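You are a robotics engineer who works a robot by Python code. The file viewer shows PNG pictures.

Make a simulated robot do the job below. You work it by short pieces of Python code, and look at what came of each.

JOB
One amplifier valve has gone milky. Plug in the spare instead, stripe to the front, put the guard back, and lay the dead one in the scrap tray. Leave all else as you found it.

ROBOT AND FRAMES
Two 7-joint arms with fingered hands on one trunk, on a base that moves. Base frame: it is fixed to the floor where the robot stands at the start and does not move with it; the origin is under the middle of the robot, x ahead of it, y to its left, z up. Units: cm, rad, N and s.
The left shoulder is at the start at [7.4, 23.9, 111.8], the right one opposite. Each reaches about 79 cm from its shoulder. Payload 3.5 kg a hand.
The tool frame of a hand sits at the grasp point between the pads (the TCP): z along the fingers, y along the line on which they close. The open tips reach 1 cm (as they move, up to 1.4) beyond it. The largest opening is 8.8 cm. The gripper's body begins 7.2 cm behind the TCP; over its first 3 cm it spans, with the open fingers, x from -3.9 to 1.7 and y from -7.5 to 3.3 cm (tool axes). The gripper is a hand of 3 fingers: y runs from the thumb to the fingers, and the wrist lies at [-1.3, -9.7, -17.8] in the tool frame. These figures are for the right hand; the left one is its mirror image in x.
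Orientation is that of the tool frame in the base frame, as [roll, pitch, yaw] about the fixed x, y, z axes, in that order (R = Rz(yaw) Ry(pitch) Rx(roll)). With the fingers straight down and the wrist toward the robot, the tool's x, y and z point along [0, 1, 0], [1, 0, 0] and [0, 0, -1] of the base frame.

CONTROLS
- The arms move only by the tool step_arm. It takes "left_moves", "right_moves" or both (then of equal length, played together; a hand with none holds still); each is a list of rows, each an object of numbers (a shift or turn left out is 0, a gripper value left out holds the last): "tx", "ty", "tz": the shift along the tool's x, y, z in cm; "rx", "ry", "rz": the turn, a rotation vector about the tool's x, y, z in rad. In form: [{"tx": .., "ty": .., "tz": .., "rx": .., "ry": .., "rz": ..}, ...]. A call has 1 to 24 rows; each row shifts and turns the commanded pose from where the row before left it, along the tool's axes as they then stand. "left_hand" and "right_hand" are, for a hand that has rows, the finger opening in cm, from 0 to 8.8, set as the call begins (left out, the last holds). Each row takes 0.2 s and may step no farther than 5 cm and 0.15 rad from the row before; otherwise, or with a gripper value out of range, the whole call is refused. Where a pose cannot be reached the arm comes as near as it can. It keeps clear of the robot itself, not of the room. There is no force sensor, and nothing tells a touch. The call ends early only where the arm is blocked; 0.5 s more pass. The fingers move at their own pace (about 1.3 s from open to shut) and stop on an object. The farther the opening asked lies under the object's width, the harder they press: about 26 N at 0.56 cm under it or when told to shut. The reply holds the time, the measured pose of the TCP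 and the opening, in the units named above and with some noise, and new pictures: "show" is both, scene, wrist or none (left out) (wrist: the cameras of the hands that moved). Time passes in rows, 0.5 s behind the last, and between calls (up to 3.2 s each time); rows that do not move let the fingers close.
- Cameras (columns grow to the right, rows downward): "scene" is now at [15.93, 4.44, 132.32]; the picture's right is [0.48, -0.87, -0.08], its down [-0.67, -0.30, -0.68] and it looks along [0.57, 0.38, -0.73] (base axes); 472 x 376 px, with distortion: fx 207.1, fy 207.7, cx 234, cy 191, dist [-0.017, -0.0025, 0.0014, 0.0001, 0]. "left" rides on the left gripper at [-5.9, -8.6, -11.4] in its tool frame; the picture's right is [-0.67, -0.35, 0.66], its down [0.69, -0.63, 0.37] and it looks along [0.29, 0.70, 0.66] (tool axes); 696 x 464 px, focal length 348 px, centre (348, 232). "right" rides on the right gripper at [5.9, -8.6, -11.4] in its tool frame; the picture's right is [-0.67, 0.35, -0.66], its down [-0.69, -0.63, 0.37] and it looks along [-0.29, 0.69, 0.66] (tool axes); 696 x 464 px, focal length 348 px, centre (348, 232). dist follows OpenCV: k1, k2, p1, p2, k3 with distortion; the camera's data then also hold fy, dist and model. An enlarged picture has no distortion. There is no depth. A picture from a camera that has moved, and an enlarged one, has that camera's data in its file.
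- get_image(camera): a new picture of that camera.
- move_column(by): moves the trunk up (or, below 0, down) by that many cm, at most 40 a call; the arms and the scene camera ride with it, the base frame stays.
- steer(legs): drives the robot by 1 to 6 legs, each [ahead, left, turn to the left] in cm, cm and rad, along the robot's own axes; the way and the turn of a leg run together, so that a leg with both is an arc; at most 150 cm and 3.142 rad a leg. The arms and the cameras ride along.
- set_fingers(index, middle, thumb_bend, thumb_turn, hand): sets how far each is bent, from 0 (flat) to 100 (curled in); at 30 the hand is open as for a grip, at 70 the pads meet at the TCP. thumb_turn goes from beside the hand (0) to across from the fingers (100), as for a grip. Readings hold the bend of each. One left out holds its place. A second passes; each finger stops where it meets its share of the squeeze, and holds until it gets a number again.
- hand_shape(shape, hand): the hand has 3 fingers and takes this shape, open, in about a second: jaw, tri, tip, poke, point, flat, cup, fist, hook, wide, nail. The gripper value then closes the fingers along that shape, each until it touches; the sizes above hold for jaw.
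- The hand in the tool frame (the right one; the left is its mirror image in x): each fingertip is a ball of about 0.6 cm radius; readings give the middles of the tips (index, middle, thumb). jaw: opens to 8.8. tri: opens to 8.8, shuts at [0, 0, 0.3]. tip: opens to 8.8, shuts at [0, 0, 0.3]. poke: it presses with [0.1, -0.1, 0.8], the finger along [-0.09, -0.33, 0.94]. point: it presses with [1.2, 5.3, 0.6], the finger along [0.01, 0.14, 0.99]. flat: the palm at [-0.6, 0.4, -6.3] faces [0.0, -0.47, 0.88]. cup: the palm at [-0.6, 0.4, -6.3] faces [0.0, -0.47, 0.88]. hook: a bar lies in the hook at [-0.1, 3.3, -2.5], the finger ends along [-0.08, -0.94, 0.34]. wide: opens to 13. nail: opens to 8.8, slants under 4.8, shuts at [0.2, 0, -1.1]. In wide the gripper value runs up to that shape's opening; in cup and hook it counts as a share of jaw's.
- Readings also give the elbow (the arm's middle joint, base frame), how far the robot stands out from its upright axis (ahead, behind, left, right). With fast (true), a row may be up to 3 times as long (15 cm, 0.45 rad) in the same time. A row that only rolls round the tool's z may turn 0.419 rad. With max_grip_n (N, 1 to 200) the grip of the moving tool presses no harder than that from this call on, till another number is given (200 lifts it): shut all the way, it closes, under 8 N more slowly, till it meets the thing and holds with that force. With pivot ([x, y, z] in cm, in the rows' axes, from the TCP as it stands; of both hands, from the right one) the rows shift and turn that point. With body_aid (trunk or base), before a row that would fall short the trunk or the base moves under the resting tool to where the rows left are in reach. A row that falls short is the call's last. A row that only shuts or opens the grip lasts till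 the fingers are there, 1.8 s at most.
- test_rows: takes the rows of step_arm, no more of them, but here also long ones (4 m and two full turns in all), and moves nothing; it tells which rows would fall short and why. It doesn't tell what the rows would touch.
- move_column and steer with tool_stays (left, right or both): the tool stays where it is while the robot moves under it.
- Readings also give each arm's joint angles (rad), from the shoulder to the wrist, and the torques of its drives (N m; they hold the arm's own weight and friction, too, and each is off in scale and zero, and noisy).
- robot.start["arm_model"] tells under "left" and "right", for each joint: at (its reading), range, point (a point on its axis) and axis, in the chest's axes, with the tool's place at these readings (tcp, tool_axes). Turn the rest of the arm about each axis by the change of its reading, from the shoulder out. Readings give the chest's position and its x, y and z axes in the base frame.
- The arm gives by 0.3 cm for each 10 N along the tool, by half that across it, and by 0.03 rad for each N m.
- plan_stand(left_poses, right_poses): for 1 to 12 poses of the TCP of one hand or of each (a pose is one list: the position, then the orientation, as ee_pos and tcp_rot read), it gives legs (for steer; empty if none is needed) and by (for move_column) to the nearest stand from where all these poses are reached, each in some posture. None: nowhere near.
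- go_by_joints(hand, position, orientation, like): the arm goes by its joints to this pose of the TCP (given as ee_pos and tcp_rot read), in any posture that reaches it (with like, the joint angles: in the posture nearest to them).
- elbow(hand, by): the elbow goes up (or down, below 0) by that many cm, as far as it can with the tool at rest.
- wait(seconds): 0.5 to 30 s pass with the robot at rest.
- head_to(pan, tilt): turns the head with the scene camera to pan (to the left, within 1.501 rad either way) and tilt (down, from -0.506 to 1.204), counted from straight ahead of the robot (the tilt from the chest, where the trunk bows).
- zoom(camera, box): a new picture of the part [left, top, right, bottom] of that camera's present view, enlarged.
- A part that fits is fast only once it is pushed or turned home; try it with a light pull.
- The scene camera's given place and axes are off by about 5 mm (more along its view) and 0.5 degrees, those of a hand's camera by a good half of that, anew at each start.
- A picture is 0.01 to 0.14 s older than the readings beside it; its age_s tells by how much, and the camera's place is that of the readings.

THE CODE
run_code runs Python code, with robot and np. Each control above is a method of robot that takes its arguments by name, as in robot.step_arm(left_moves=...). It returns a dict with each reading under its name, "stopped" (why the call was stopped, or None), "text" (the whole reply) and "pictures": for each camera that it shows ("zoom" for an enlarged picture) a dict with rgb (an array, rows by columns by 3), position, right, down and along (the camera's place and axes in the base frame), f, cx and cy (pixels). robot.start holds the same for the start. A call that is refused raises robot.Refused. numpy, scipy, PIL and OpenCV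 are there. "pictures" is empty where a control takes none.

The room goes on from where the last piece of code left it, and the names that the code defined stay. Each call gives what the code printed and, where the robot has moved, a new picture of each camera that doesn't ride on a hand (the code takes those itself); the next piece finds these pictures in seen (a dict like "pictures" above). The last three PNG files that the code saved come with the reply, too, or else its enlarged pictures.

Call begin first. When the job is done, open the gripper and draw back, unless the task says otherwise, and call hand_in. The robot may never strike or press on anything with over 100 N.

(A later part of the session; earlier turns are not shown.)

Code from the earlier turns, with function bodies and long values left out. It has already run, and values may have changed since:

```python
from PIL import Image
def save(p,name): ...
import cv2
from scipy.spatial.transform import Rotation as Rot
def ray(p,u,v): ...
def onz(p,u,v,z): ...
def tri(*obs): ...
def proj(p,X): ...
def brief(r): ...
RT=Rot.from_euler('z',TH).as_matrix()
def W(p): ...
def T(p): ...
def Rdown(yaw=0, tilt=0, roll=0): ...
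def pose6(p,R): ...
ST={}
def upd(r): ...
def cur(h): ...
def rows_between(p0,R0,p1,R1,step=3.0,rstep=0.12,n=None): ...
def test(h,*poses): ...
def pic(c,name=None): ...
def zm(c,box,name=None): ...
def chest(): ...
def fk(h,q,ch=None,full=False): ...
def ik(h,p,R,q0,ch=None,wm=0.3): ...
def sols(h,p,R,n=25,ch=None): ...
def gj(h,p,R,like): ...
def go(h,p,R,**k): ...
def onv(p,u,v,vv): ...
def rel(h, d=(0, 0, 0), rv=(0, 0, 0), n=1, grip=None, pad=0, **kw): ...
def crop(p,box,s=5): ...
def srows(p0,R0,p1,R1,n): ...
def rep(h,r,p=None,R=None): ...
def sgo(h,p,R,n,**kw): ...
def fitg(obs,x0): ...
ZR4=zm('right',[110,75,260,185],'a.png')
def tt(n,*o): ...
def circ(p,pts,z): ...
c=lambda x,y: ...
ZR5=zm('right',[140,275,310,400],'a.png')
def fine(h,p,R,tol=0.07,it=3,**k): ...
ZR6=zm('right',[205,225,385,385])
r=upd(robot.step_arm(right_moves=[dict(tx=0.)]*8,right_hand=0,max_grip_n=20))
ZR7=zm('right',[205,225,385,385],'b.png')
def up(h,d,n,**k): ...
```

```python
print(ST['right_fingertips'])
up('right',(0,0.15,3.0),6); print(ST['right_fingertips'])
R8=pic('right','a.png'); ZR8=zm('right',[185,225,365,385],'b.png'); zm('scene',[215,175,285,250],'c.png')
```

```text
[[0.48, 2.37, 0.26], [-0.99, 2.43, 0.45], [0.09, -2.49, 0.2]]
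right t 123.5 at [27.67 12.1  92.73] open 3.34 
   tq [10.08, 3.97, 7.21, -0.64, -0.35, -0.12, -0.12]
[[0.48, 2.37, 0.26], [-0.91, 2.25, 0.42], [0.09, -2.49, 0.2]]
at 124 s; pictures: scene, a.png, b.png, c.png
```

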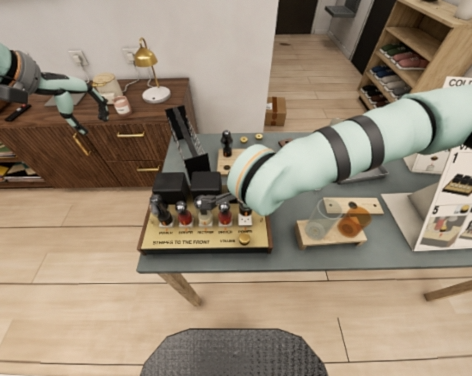

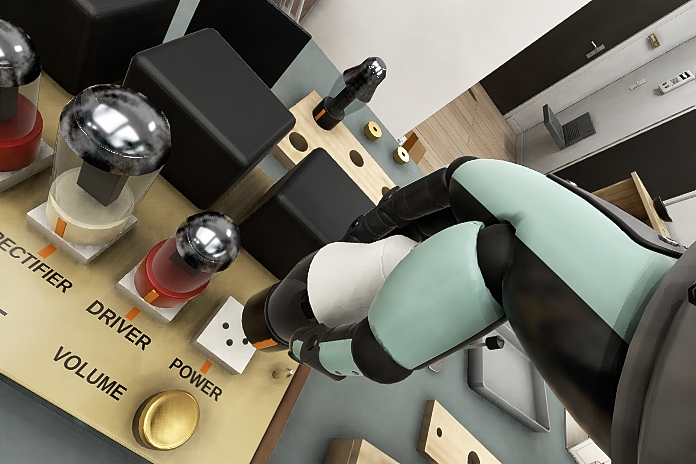

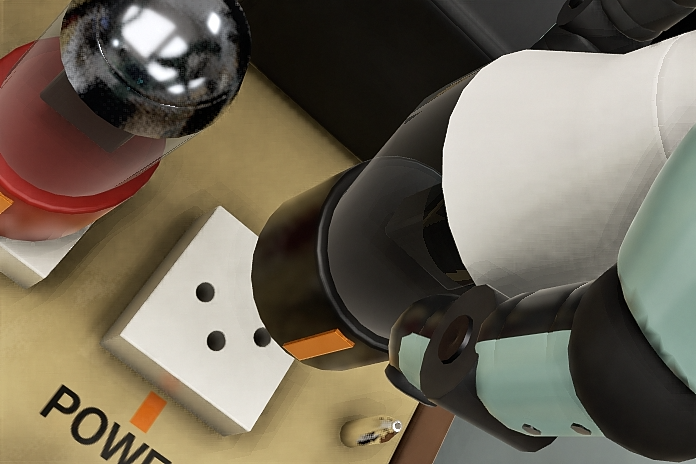

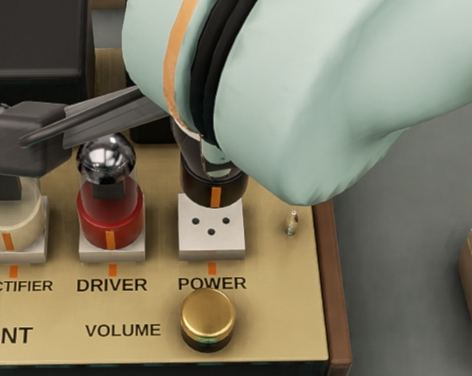

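```python
up('right',(0,0,5.0),6); print(ST['right_fingertips'])
R9=pic('right'); X=proj(R9,W([27.73,11.95,83])); print(X)
ZR9=zm('right',[X[0]-58,X[1]-39,X[0]+58,X[1]+39],'a.png')
ZS9=zm('scene',[205,170,285,235],'b.png')
pic('left','c.png')
```

```text
right t 125.2 at [27.74 11.94 97.67] open 3.33 
   tq [10.13, 4.1, 7.44, -0.86, -0.33, -0.09, -0.11]
[[0.48, 2.37, 0.26], [-0.91, 2.25, 0.42], [0.09, -2.49, 0.2]]
[203.61 344.25]
at 125 s; pictures: scene, a.png, b.png, c.png
```

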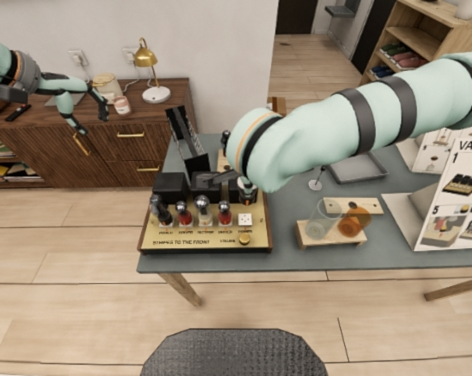

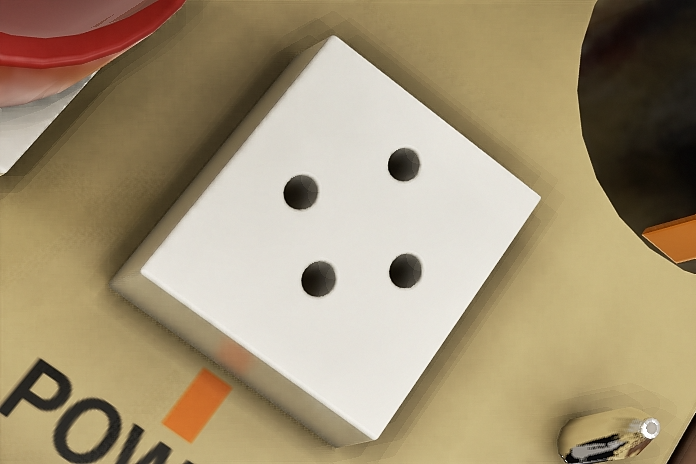

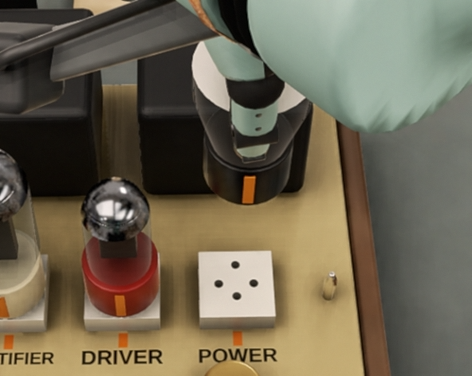

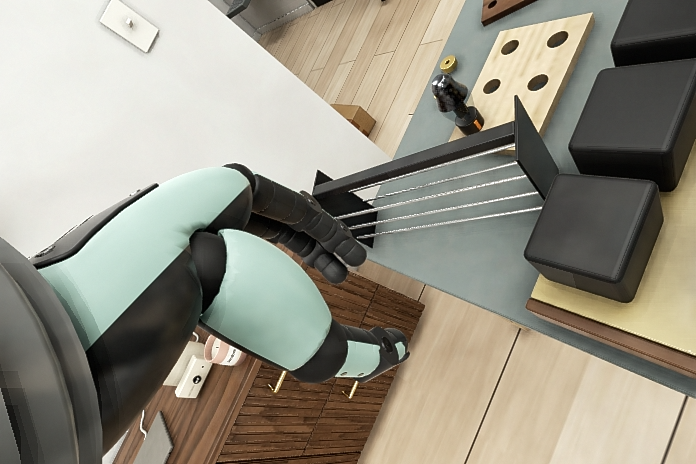

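```python
H9=[T(onz(ZR9,*uv,83.0)) for uv in [(318.5,279),(301,192),(403.5,164.5),(405,271)]]; print(np.array(H9))
print([T(onz(ZR9,*uv,83.0)) for uv in [(141,270),(333,36),(541,198),(376,439)]])
tt('front hole',(ZR9,318.5,279),(ZR8,216,340.5),(ZS9,237,296)); tt('left hole',(ZR9,301,192),(ZR8,205,292),(ZS9,218.5,283.5))
up('right',(0,0,3.0),3)
r=upd(robot.steer(legs=[[8,0,0]])); print(T(list(r['robot x, y, heading'][:2])+[0]))
sgo('right',W([35.32,35.31,99]),Rdown(),12)
sgo('right',W([35.32,35.31,88]),Rdown(),10)
R10=pic('right','a.png'); ZR10=zm('right',[185,225,365,385],'b.png'); zm('scene',[225,140,300,205],'c.png')
```

```text
[[27.74 11.33 83.  ]
 [26.94 11.98 83.  ]
 [27.73 12.95 83.  ]
 [28.53 11.97 83.  ]]
[array([26.06, 10.31, 83.  ]), array([26.07, 13.64, 83.  ]), array([29.43, 13.66, 83.  ]), array([29.41, 10.31, 83.  ])]
front hole [27.64 11.21 83.65] [0.09, 0.12, 0.2]
left hole [26.83 11.78 83.8 ] [0.07, 0.12, 0.19]
right t 126.1 at [ 27.72  11.96 100.6 ] open 3.29 
   tq [10.12, 3.83, 7.01, -1.23, -0.32, -0.15, -0.05]
[ 22.87 -24.62   0.  ]
right t 130.5 at [35.77 35.28 99.13] err [ 0.45 -0.03  0.13] rot [0.007, 0.004, -0.002] open 3.29 
right t 133.0 at [35.1  35.17 87.93] err [-0.22 -0.14 -0.07] rot [-0.002, -0.003, -0.001] open 3.28
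at 133 s; pictures: scene, a.png, b.png, c.png
```

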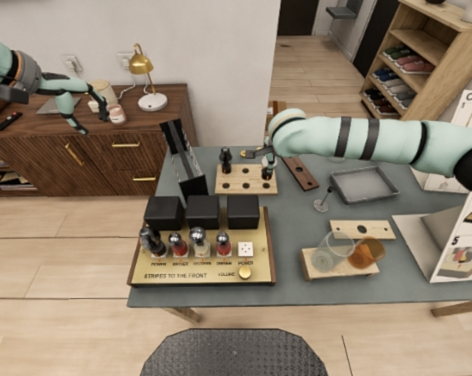

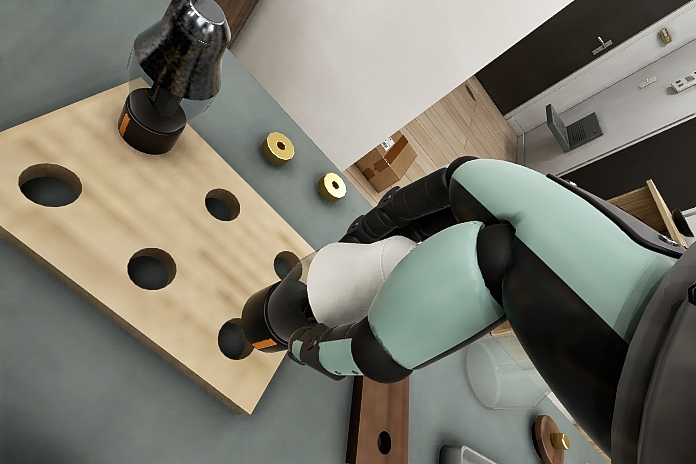

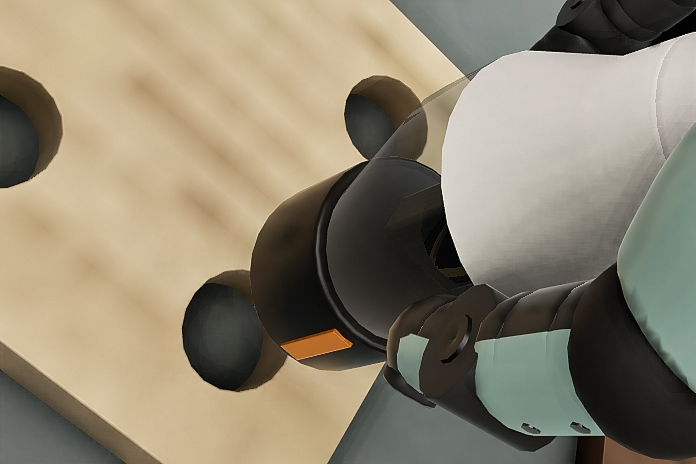

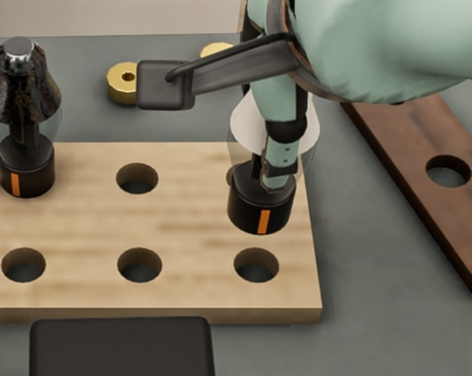

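```python
for z in (77.8,78.0): print('hole',z,circ(ZR10,[(182,330),(196,288),(238,270),(203,379),(240,392),(272,380)],z))
for z in (81.9,82.1,82.3): print('base',z,circ(ZR10,[(250,272),(261,323),(290,357),(330,370),(265,222)],z))
print(T(cur('right')[0]))
for z in (82.8,83,83.2): print('seated base',z,circ(ZR7,[(198,265),(210,320),(240,355),(280,369),(212,220)],z))
```

```text
hole 77.8 [35.49 35.18  1.31  0.04]
hole 78.0 [35.43 35.1   1.3   0.04]
base 81.9 [35.25 35.43  1.73  0.01]
base 82.1 [35.18 35.33  1.71  0.01]
base 82.3 [35.11 35.23  1.69  0.01]
[35.1  35.17 87.93]
seated base 82.8 [27.9  12.16  1.74  0.  ]
seated base 83 [27.83 12.06  1.72  0.  ]
seated base 83.2 [27.76 11.96  1.7   0.  ]
at 133 s; pictures: none, as the robot has not moved
```

```python
up('right',(0.33,0,-2.2),4)
fine('right',W([35.43,35.15,85.7]),Rdown(),tol=0.1)
up('right',(0,0,-1.2),4); a=zm('right',[185,225,365,385],'a.png')
up('right',(0,0,-0.6),3); b=zm('right',[185,225,365,385],'b.png'); zm('scene',[240,150,300,205],'c.png')
```

```text
right t 134.2 at [35.29 35.34 85.73] open 3.28 
   tq [12.14, 5.1, 8.46, 0.38, -0.34, -0.06, -0.02]
right fine [35.25 35.04 85.85] err [-0.18 -0.11  0.15] [0.001, 0.008, 0.005]
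right t 136.9 at [35.39 35.05 84.47] open 3.3 
   tq [11.89, 4.21, 8.46, 0.07, -0.35, 0.0, -0.02]
right t 137.9 at [35.42 35.   83.9 ] open 3.3 
   tq [11.59, 4.23, 8.14, 0.07, -0.34, 0.02, -0.04]
at 138 s; pictures: scene, a.png, b.png, c.png
```

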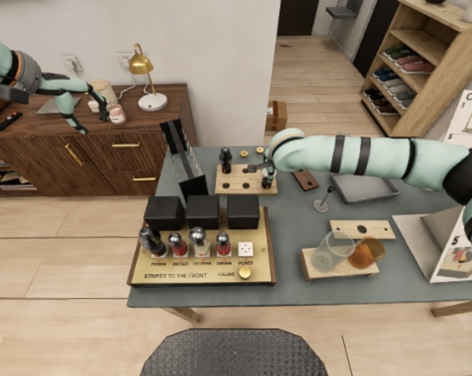

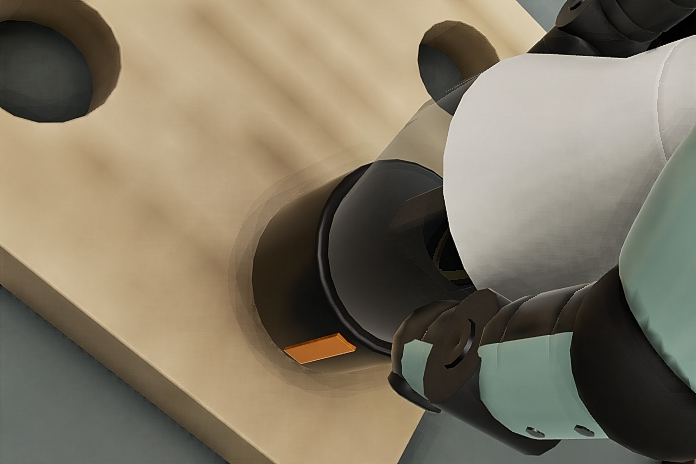

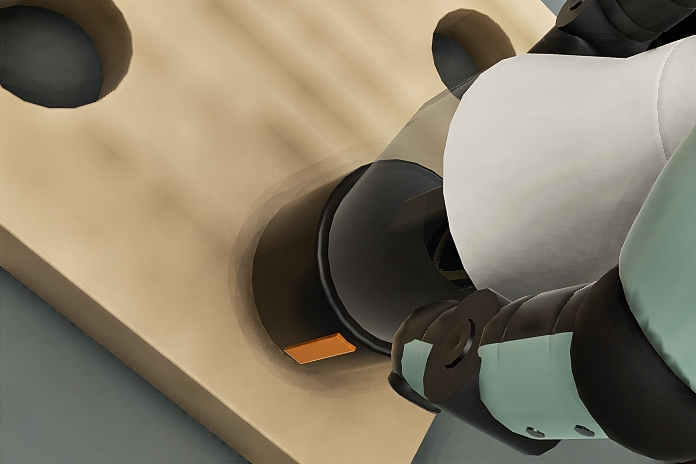

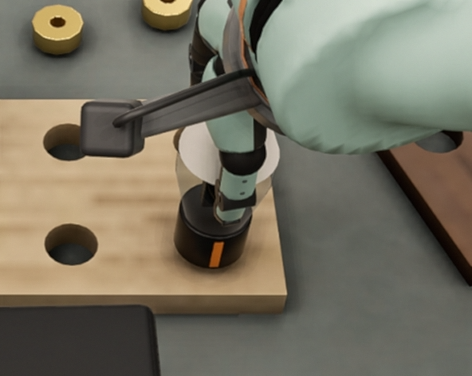

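```python
up('right',(0,0,-0.3),2); up('right',(0,0,-0.25),2); b=zm('right',[185,225,365,385],'b.png')
```

```text
right t 138.7 at [35.51 34.88 83.63] open 3.22 
   tq [12.32, 4.22, 8.09, 0.64, -0.34, -0.03, -0.02]
right t 139.3 at [35.3  35.08 83.43] open 3.22 
   tq [11.88, 4.33, 7.65, 0.6, -0.28, 0.01, -0.09]
at 139 s; pictures: scene, b.png
```

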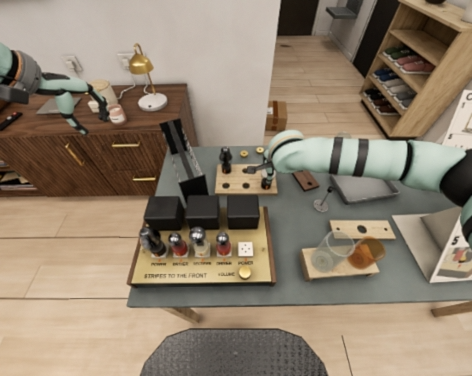

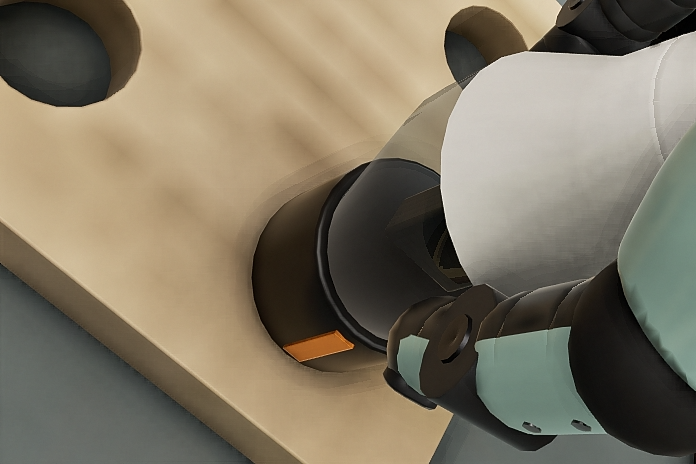

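```python
r=upd(robot.step_arm(right_moves=[dict(tx=0.)]*5,right_hand=6.2)); rep('right',r)
a=zm('right',[185,225,365,385],'a.png')
up('right',(0,0,10.5),8)
Rs=Rdown(yaw=0.0)
test('right',(W([22.25,42.2,94]),Rs),(W([22.25,42.2,83.5]),Rs),(W([22.25,42.2,100]),Rs))
pic('right','b.png')
```

```text
right t 141.5 at [35.3  35.07 83.43] open 6.48 
right t 143.5 at [35.23 34.93 93.94] open 6.48 
   tq [11.8, 4.3, 8.01, -0.93, -0.26, 0.03, -0.06]
4 rows: every row is in reach
right fingertips at the last pose, as now bent (base frame): [[49.5, 44.0, 99.6], [51.0, 44.3, 99.5], [51.6, 36.8, 99.6]]
at 144 s; pictures: scene, a.png, b.png
```

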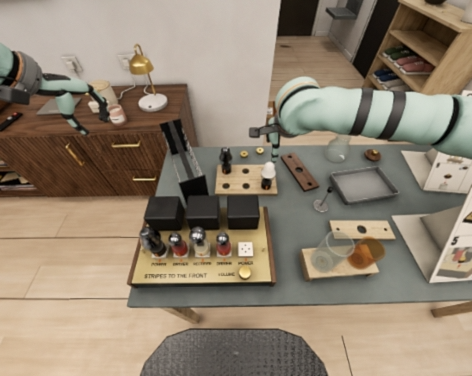

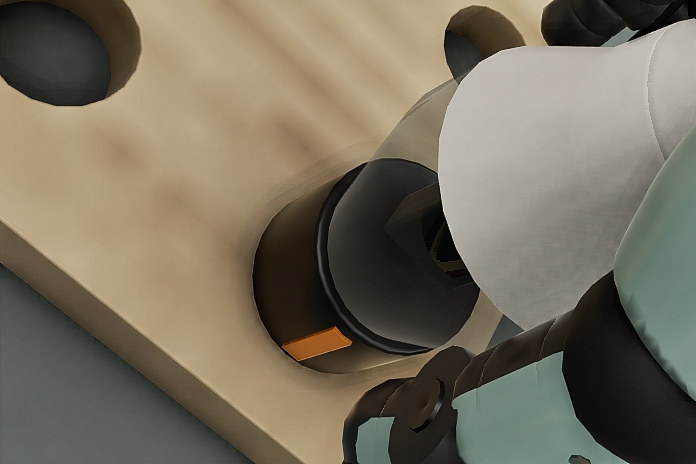

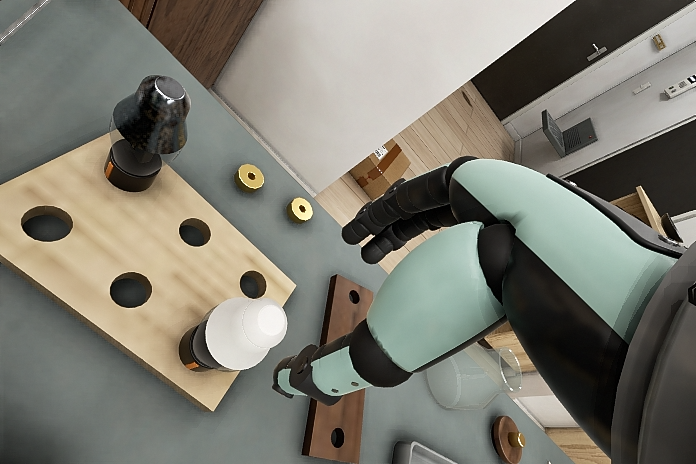

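```python
Rs=Rdown(yaw=np.radians(-17))
test('right',(W([22.25,42.2,94]),Rs),(W([22.25,42.2,83.5]),Rs),(W([22.25,42.2,99]),Rs))
sgo('right',W([22.25,42.2,93]),Rs,10)
print(ST['right_joint angles'])
R11=pic('right','a.png'); ZR11=zm('right',[140,275,310,400],'b.png')
```

```text
4 rows: every row is in reach
right fingertips at the last pose, as now bent (base frame): [[50.6, 44.2, 98.6], [52.1, 44.1, 98.5], [50.5, 36.7, 98.6]]
right t 146.4 at [22.56 42.2  92.88] err [ 0.31  0.   -0.12] rot [-0.004, -0.003, 0.001] open 6.48 
[1.745, 0.271, -1.372, 0.937, 1.449, -1.613, 1.88]
at 146 s; pictures: scene, a.png, b.png
```

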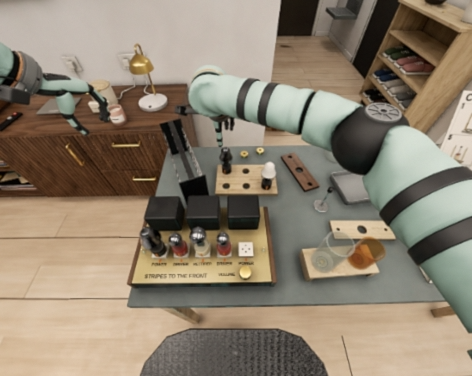

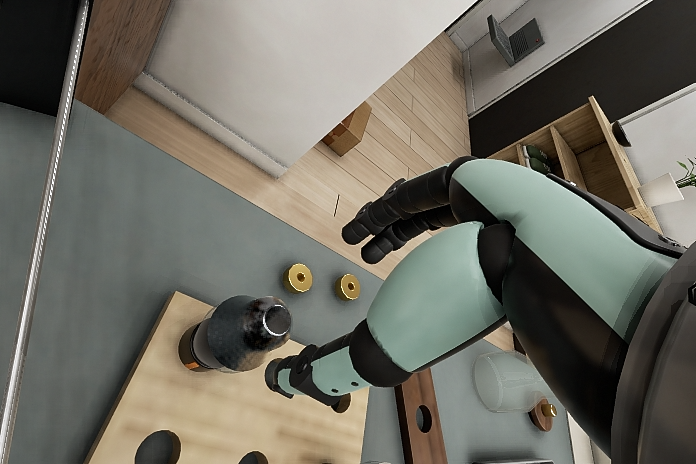

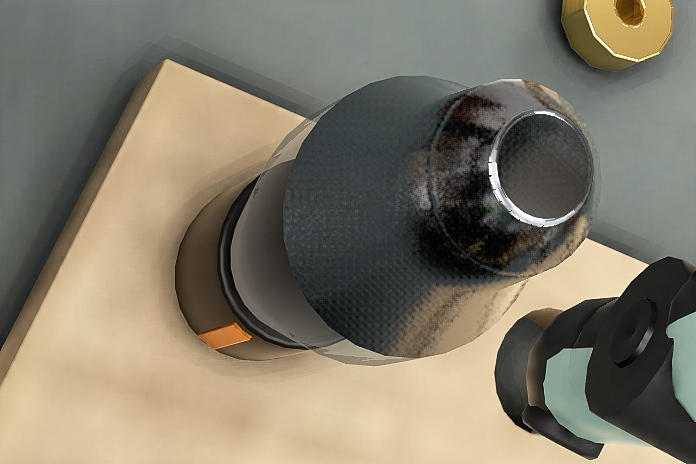

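```python
tt('top',(ZR11,545,166),(ZR4,435,88))
print(T(onz(ZR11,545,166,88.1)))
cb=circ(ZR11,[(175,280),(183,316),(215,350),(255,360),(182,238)],77.85); print(cb)
s=T(onz(ZR11,208,342,77.95)); print(s,np.degrees(np.arctan2(s[0]-cb[0],-(s[1]-cb[1]))))
cb5=circ(ZR5,[(171,270),(180,305),(207,337),(245,350),(178,228)],83.1); s=T(onz(ZR5,207,335,83.2)); print('dead',cb5,s,np.degrees(np.arctan2(s[0]-cb5[0],-(s[1]-cb5[1]))))
```

```text
top [22.42 42.02 88.44] [0.05, 0.05]
[22.55 42.11 88.1 ]
[22.51 42.11  1.69  0.01]
[21.97 40.52 77.95] -18.93419689757971
dead [27.73 11.96  1.71  0.01] [27.74 10.24 83.2 ] 0.13189330589398432
at 146 s; pictures: none, as the robot has not moved
```

```python
Rs=Rdown(yaw=np.radians(-19))
sgo('right',W([22.36,42.12,87]),Rs,8)
a=pic('right'); zm('scene',[170,100,260,175],'c.png')
sgo('right',W([22.36,42.12,83.45]),Rs,6)
R12=pic('right','a.png'); ZR12=zm('right',[205,225,385,385]); Image.fromarray(np.hstack([ZR6['rgb'],ZR12['rgb']])).save('b.png')
```

```text
right t 148.5 at [22.16 42.29 86.94] err [-0.2   0.17 -0.06] rot [0.001, -0.002, 0.003] open 6.48 
right t 149.9 at [22.35 42.16 83.4 ] err [-0.01  0.04 -0.05] rot [0.003, 0.001, -0.006] open 6.48
at 150 s; pictures: scene, c.png, a.png, b.png
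```

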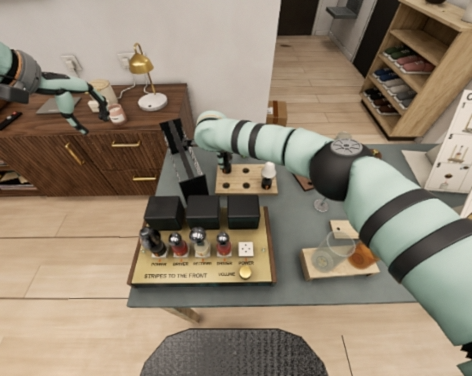

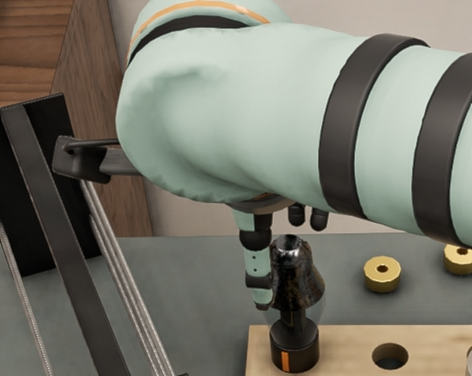

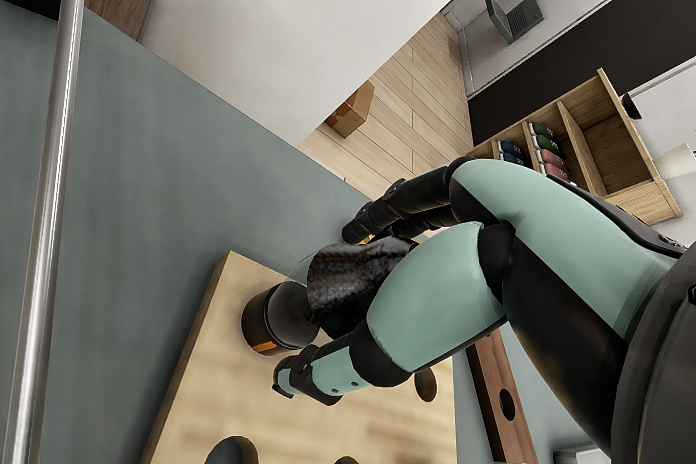

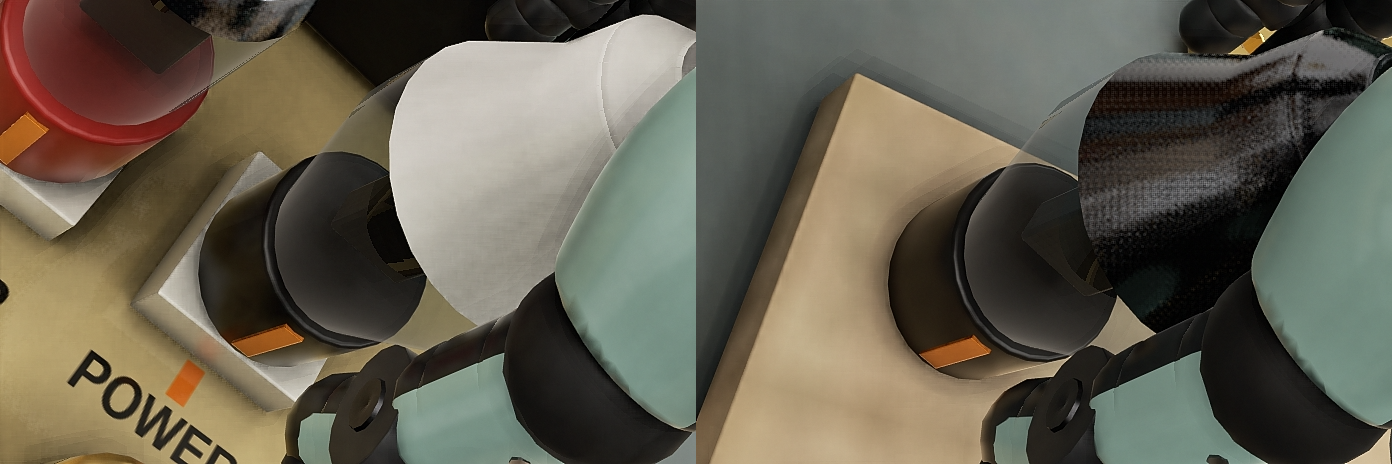

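```python
r=upd(robot.step_arm(right_moves=[dict(tx=-0.03,ty=-0.2,tz=0.12),dict(tx=0.)])); rep('right',r)
a=zm('right',[205,225,385,385])
r=upd(robot.step_arm(right_moves=[dict(tx=0.)]*8,right_hand=0,max_grip_n=20)); rep('right',r); print(r['right_fingertips'])
b=zm('right',[205,225,385,385])
Image.fromarray(np.vstack([np.hstack([ZR6['rgb'],a['rgb']]),np.hstack([ZR7['rgb'],b['rgb']])])).save('b.png')
```

```text
right t 150.4 at [22.41 41.94 83.4 ] open 6.48 
right t 153.2 at [22.43 41.96 83.38] open 3.25 
[[0.49, 2.04, 0.31], [-0.97, 1.9, 0.36], [-0.02, -2.95, 0.28]]
at 153 s; pictures: scene, b.png
```

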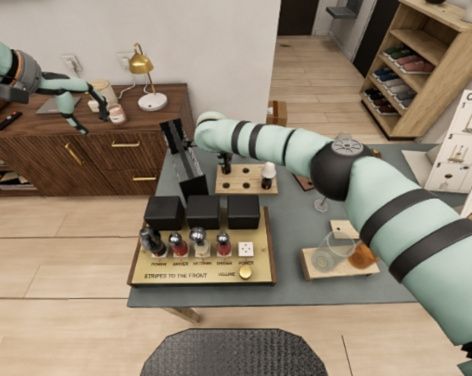

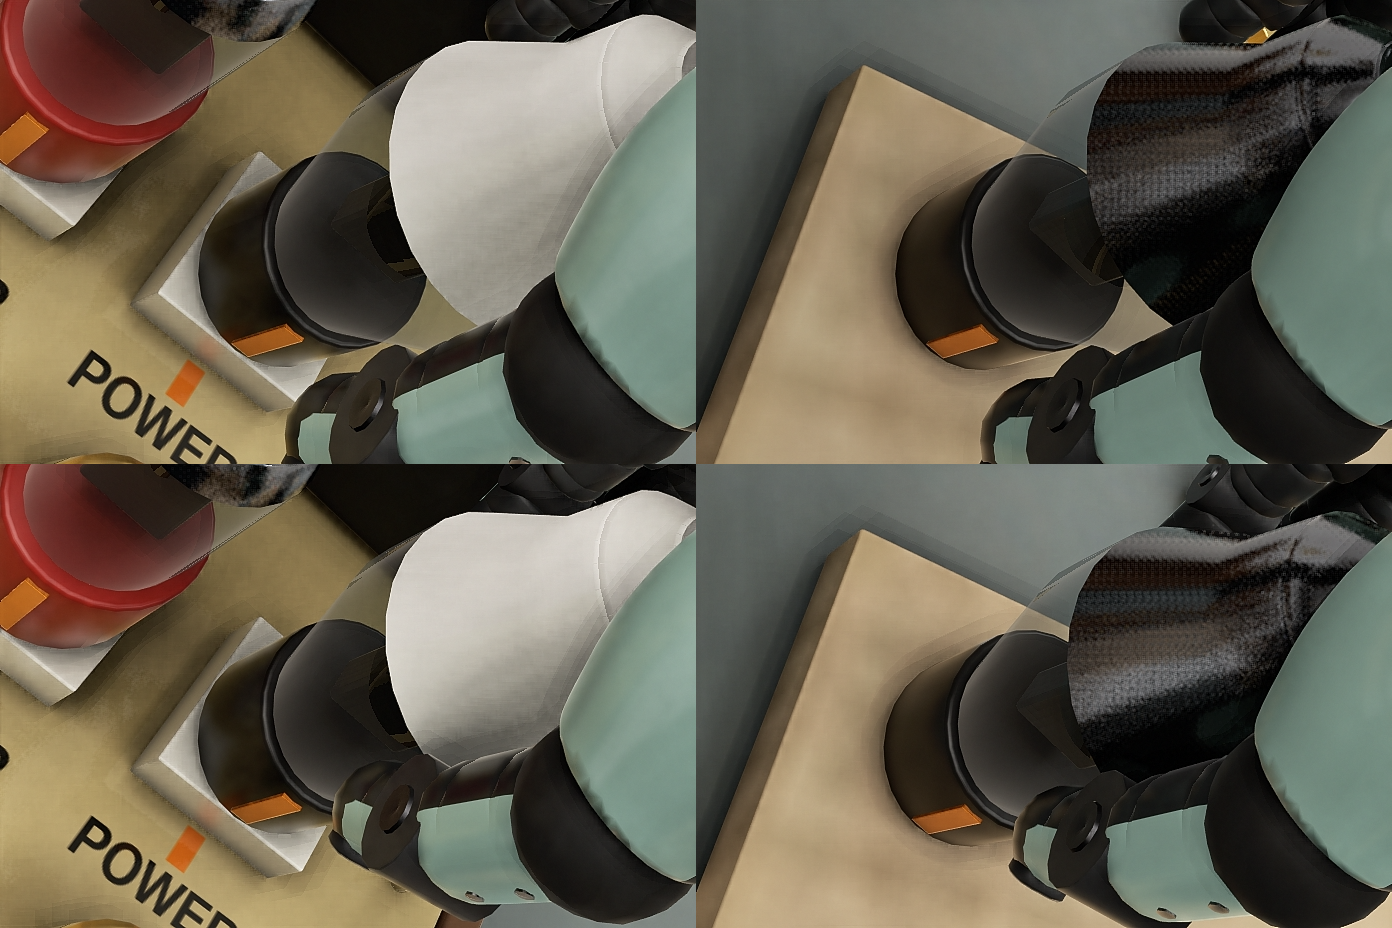

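```python
up('right',(0.05,0.15,2.5),6); print(ST['right_fingertips'])
a=zm('right',[205,225,385,385])
up('right',(0,0,12),8)
sgo('right',W([30,32,102]),Rdown(),10)
r=upd(robot.steer(legs=[[-21,0,0]])); print(T(list(r['robot x, y, heading'][:2])+[0])); rep('right',r); rep('left',r)
print(ST['right_fingertips'],ST['right_joint angles'])
b=zm('right',[205,225,385,385])
Image.fromarray(np.hstack([a['rgb'],b['rgb']])).save('b.png')
```

```text
right t 154.8 at [22.49 42.03 85.92] open 3.01 
   tq [13.29, 4.13, 5.55, -0.33, -0.4, -0.01, -0.15]
[[0.49, 1.99, 0.46], [-1.01, 2.0, 0.36], [-0.14, -2.87, 0.31]]
right t 156.8 at [22.51 41.96 98.24] open 3.03 
   tq [13.96, 5.0, 6.2, -0.62, -0.38, -0.05, -0.1]
right t 160.0 at [ 30.1   32.12 101.79] err [ 0.1   0.12 -0.21] rot [0.002, 0.006, -0.002] open 3.06 
[ 23.26 -46.29   0.  ]
right t 162.3 at [ 29.66  10.28 101.84] open 3.04 
left t 162.3 at [ -4.03   8.47 105.87] open 3.66 
[[0.56, 2.01, 0.28], [-1.0, 1.9, 0.41], [0.03, -2.87, 0.23]] [1.803, 0.747, -1.312, 1.693, 1.632, -1.723, 1.89]
at 162 s; pictures: scene, b.png
```

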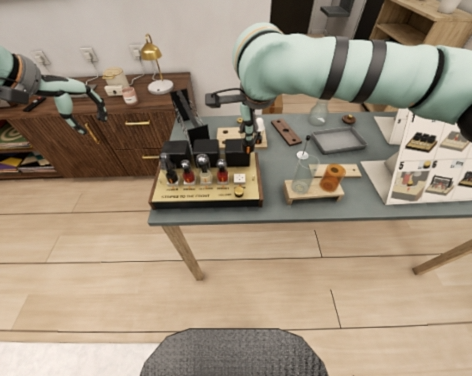

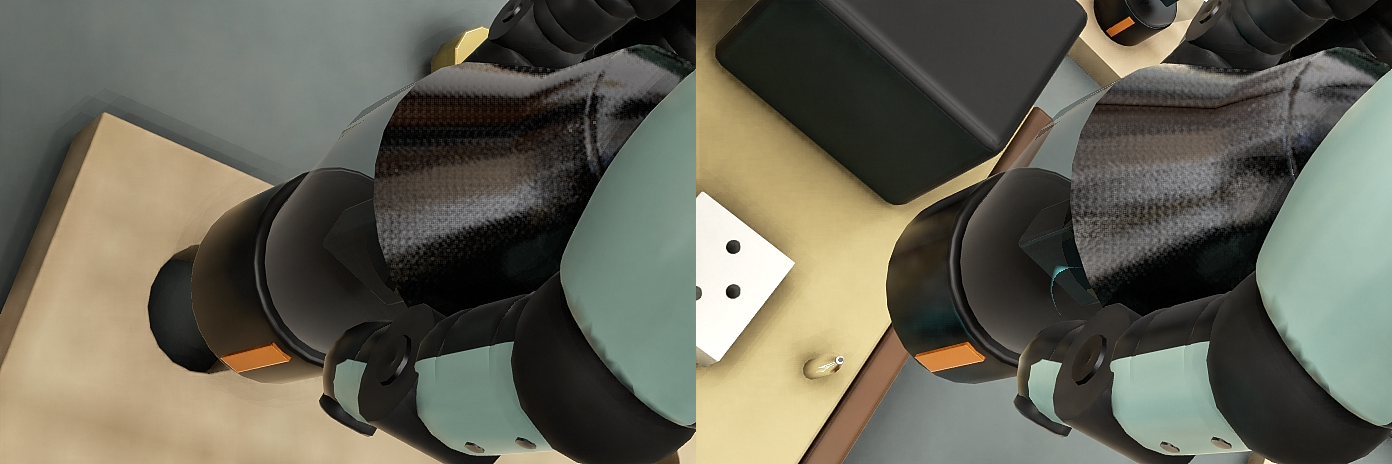

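```python
pL,RL=cur('left'); Lx=pic('left')
CL=RL.T@(Lx['position']-pL); AL=RL.T@np.c_[Lx['right'],Lx['down'],Lx['along']]
pR,RR=cur('right'); Rx=pic('right')
CR=RR.T@(Rx['position']-pR); AR=RR.T@np.c_[Rx['right'],Rx['down'],Rx['along']]
def campose(h,C,tgt,px,roll):
    Cc,A=(CL,AL) if h=='left' else (CR,AR)
    d=A@np.array([(px[0]-348)/348,(px[1]-232)/348,1]); d/=np.linalg.norm(d)
    w=W(tgt)-W(C); w/=np.linalg.norm(w)
    R=Rot.align_vectors([w,[0,0,-1]],[d,[0,0,1]],weights=[1e6,1])[0].as_matrix()
    R=Rot.from_rotvec(w*roll).as_matrix()@R
    return W(C)-R@Cc,R
for px in [(520,150),(450,80),(560,250)]:
  for roll in (-0.8,-0.4,0,0.4,0.8):
    p,R=campose('left',[18,-10,91.5],[27.7,12,84],px,roll)
    q,e,m=ik('left',p,R,np.array(ST['left_joint angles']))
    print(px,roll,'tcp',T(p),'fing',T(p+R@[0,1,0.5]),'wrist',T(p+R@[1.3,-9.7,-17.8]),'e %.2f m %.2f'%(e,m),q)
```

```text
(520, 150) -0.8 tcp [18.03  1.1  80.92] fing [17.94  2.2  80.72] wrist [  9.58 -14.87  90.2 ] e 0.00 m 0.43 [ 0.13  0.3  -0.44  2.08  0.16 -0.97  1.65]
(520, 150) -0.4 tcp [16.11  2.7  83.11] fing [16.12  3.82 83.1 ] wrist [  9.02 -13.81  92.6 ] e 0.00 m 0.39 [ 0.21  0.39 -0.46  2.12  0.13 -1.04  1.42]
(520, 150) 0 tcp [15.27  4.06 86.02] fing [15.43  5.16 86.15] wrist [  9.45 -13.12  95.16] e 0.00 m 0.35 [ 0.3   0.45 -0.5   2.16  0.11 -1.11  1.17]
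(520, 150) 0.4 tcp [15.64  4.98 89.19] fing [15.99  6.02 89.39] wrist [ 10.79 -12.92  97.48] e 0.00 m 0.31 [ 0.47  0.59 -0.65  2.2   0.07 -1.22  1.06]
(520, 150) 0.8 tcp [17.17  5.3  92.11] fing [17.71  6.26 92.32] wrist [ 12.84 -13.24  99.19] e 0.00 m 0.29 [ 0.61  0.64 -0.77  2.22  0.05 -1.31  0.84]
(450, 80) -0.8 tcp [19.77 -0.65 79.48] fing [19.9   0.41 79.13] wrist [  8.7  -13.11  91.09] e 0.00 m 0.45 [ 0.22  0.39 -0.47  2.06  0.53 -1.07  1.5 ]
(450, 80) -0.4 tcp [17.    1.07 80.93] fing [17.16  2.15 80.7 ] wrist [  8.75 -12.15  93.96] e 0.00 m 0.40 [ 0.36  0.56 -0.57  2.11  0.46 -1.21  1.47]
(450, 80) 0 tcp [15.15  2.75 83.47] fing [15.37  3.84 83.35] wrist [  9.88 -11.7   96.74] e 0.01 m 0.36 [ 0.44  0.57 -0.59  2.15  0.42 -1.38  1.24]
(450, 80) 0.4 tcp [14.5   4.14 86.7 ] fing [14.82  5.21 86.64] wrist [ 11.92 -11.83  98.98] e 0.00 m 0.33 [ 0.53  0.56 -0.64  2.18  0.35 -1.53  1.  ]
(450, 80) 0.8 tcp [15.16  5.01 90.1 ] fing [15.59  6.04 90.07] wrist [ 14.54 -12.53 100.33] e 0.00 m 0.32 [ 0.65  0.58 -0.76  2.2   0.27 -1.64  0.81]
(560, 250) -0.8 tcp [16.33  3.33 84.11] fing [16.11  4.43 84.2 ] wrist [ 10.11 -15.34  89.15] e 0.00 m 0.43 [ 0.62  0.82 -1.11  2.08  2.13  1.32 -1.03]
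(560, 250) -0.4 tcp [15.89  4.49 86.95] fing [15.88  5.57 87.25] wrist [  9.1  -14.13  91.38] e 0.00 m 0.42 [ 0.18  0.35 -0.45  2.1  -0.25 -0.74  1.47]
(560, 250) 0 tcp [16.59  5.19 89.89] fing [16.83  6.19 90.32] wrist [  9.07 -13.24  93.96] e 0.00 m 0.37 [ 0.28  0.45 -0.5   2.14 -0.2  -0.76  1.16]
(560, 250) 0.4 tcp [18.32  5.3  92.46] fing [18.83  6.2  92.91] wrist [ 10.03 -12.8   96.49] e 0.00 m 0.34 [ 0.37  0.5  -0.54  2.18 -0.1  -0.79  0.77]
(560, 250) 0.8 tcp [20.8   4.82 94.26] fing [21.55  5.58 94.61] wrist [ 11.81 -12.88  98.55] e 0.00 m 0.31 [ 0.44  0.48 -0.58  2.21  0.04 -0.84  0.31]
at 162 s; pictures: none, as the robot has not moved
```

```python
pV,RV=campose('left',[17.5,-12,92.5],[27.7,12,84],(520,150),0.2); print(T(pV))
wp=W([6,-2,99])
test('left',(wp,RV),(pV,RV))
go('left',wp,RV,grip=1.0)
go('left',pV,RV,step=2)
print(ST['left_joint angles'],T(ST['left_elbow']))
sgo('right',W([27.6,12.3,93]),Rdown(),10)
LV=pic('left','a.png'); X=proj(LV,W([27.7,12,86])); print(X)
zm('left',[X[0]-90,X[1]-60,X[0]+90,X[1]+60],'b.png')
```

```text
[14.59  2.5  88.44]
3 rows: left hand would fall short: row 2, 3 (row 2: joint 4 at its end (1 is at the shoulder); short by 4.3 cm and 0.175 rad; another posture of the arm reaches the last pose; with body_aid the robot looks for a place from which the rows are in reach)
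left fingertips at the last pose, as now bent (base frame): [[52.5, 2.3, 89.6], [51.1, 2.3, 89.6], [51.9, -1.7, 86.7]]
left at [  3.26   0.61 100.81] err [-2.74  2.61  1.81] rot [-0.161, 0.02, -0.058] open 0.88
  !! left hand out of reach, approached as far as the arm can: row 5 (row 5: joint 4 at its end (1 is at the shoulder); short by 1.6 cm and 0.07 rad)
left at [14.75  2.59 88.47] err [0.16 0.09 0.03] rot [-0.002, 0.003, -0.009] open 1.0
[0.621, 0.852, -0.894, 2.295, 0.12, -1.386, 1.632] [-19.76 -24.79  93.87]
right t 169.6 at [27.62 12.25 92.82] err [ 0.02 -0.05 -0.18] rot [-0.002, -0.001, -0.001] open 3.01 
[496.82 133.51]
at 170 s; pictures: scene, a.png, b.png
```

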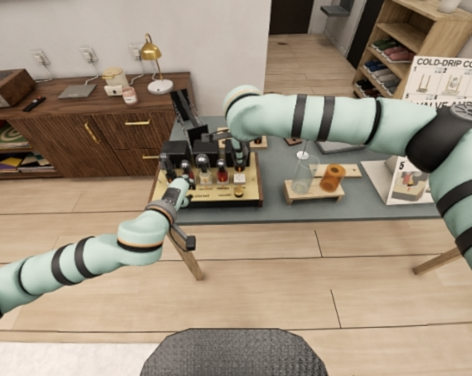

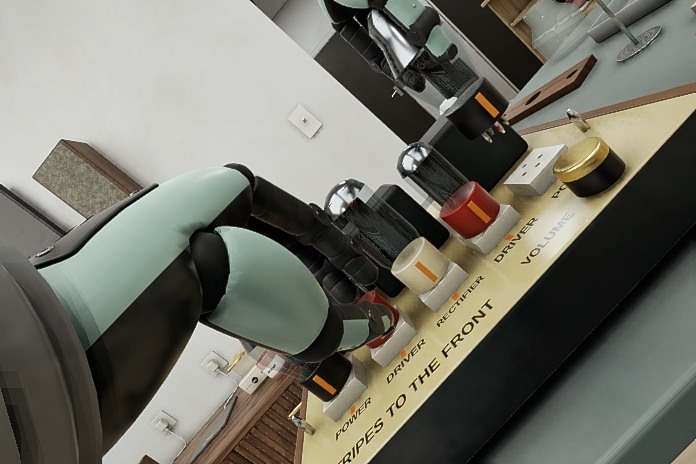

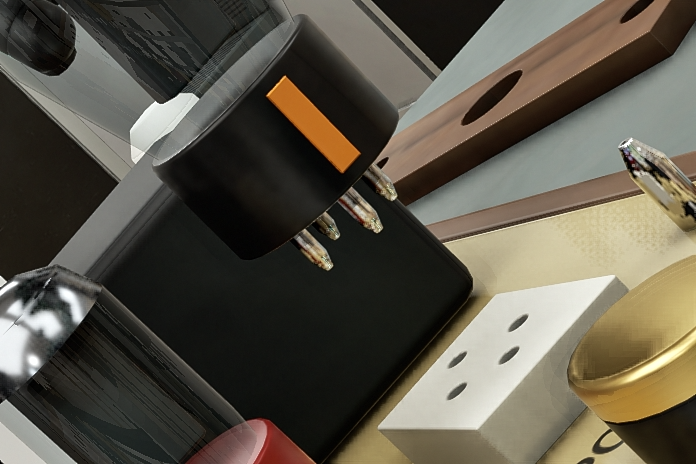

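```python
def upright(cam,tgt,halfw,size=900):
    # sharp zoom round tgt, resampled as a virtual camera with z up
    full=pic(cam); P=W(tgt); X=proj(full,P); dist=np.linalg.norm(P-full['position'])
    cs=((P-full['position'])@full['along'])/dist
    hp=full['f']*halfw/dist/cs**1.5*1.15
    Hh,Ww=full['rgb'].shape[:2]; asp=Ww/Hh
    x0=np.clip(X[0]-hp*asp,0,Ww-2*hp*asp); y0=np.clip(X[1]-hp,0,Hh-2*hp)
    z=zm(cam,[x0,y0,x0+2*hp*asp,y0+2*hp])
    a=(P-z['position'])/dist; r=np.cross(a,[0,0,1]); r/=np.linalg.norm(r); d=np.cross(a,r)
    f=size/2*dist/halfw
    Kv=np.array([[f,0,size/2],[0,f,size/2],[0,0,1]]);Kz=np.array([[z['f'],0,z['cx']],[0,z['f'],z['cy']],[0,0,1]])
    Hm=Kz@np.array([z['right'],z['down'],z['along']])@np.array([r,d,a]).T@np.linalg.inv(Kv)
    im=cv2.warpPerspective(z['rgb'],Hm,(size,size),flags=cv2.INTER_CUBIC|cv2.WARP_INVERSE_MAP)
    return dict(rgb=im,position=z['position'],right=r,down=d,along=a,f=f,cx=size/2,cy=size/2)
def gam(im,g=0.7): return (255*(im/255.)**g).astype(np.uint8)
U1=upright('left',[27.7,12,89.5],8); Image.fromarray(gam(U1['rgb'])).save('a.png')
U2=upright('left',[27.7,12,85.5],4); Image.fromarray(gam(U2['rgb'])).save('b.png')
U3=upright('right',[27.7,12,89],5); Image.fromarray(gam(U3['rgb'])).save('c.png')
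```

```text
at 170 s; pictures: a.png, b.png, c.png
```

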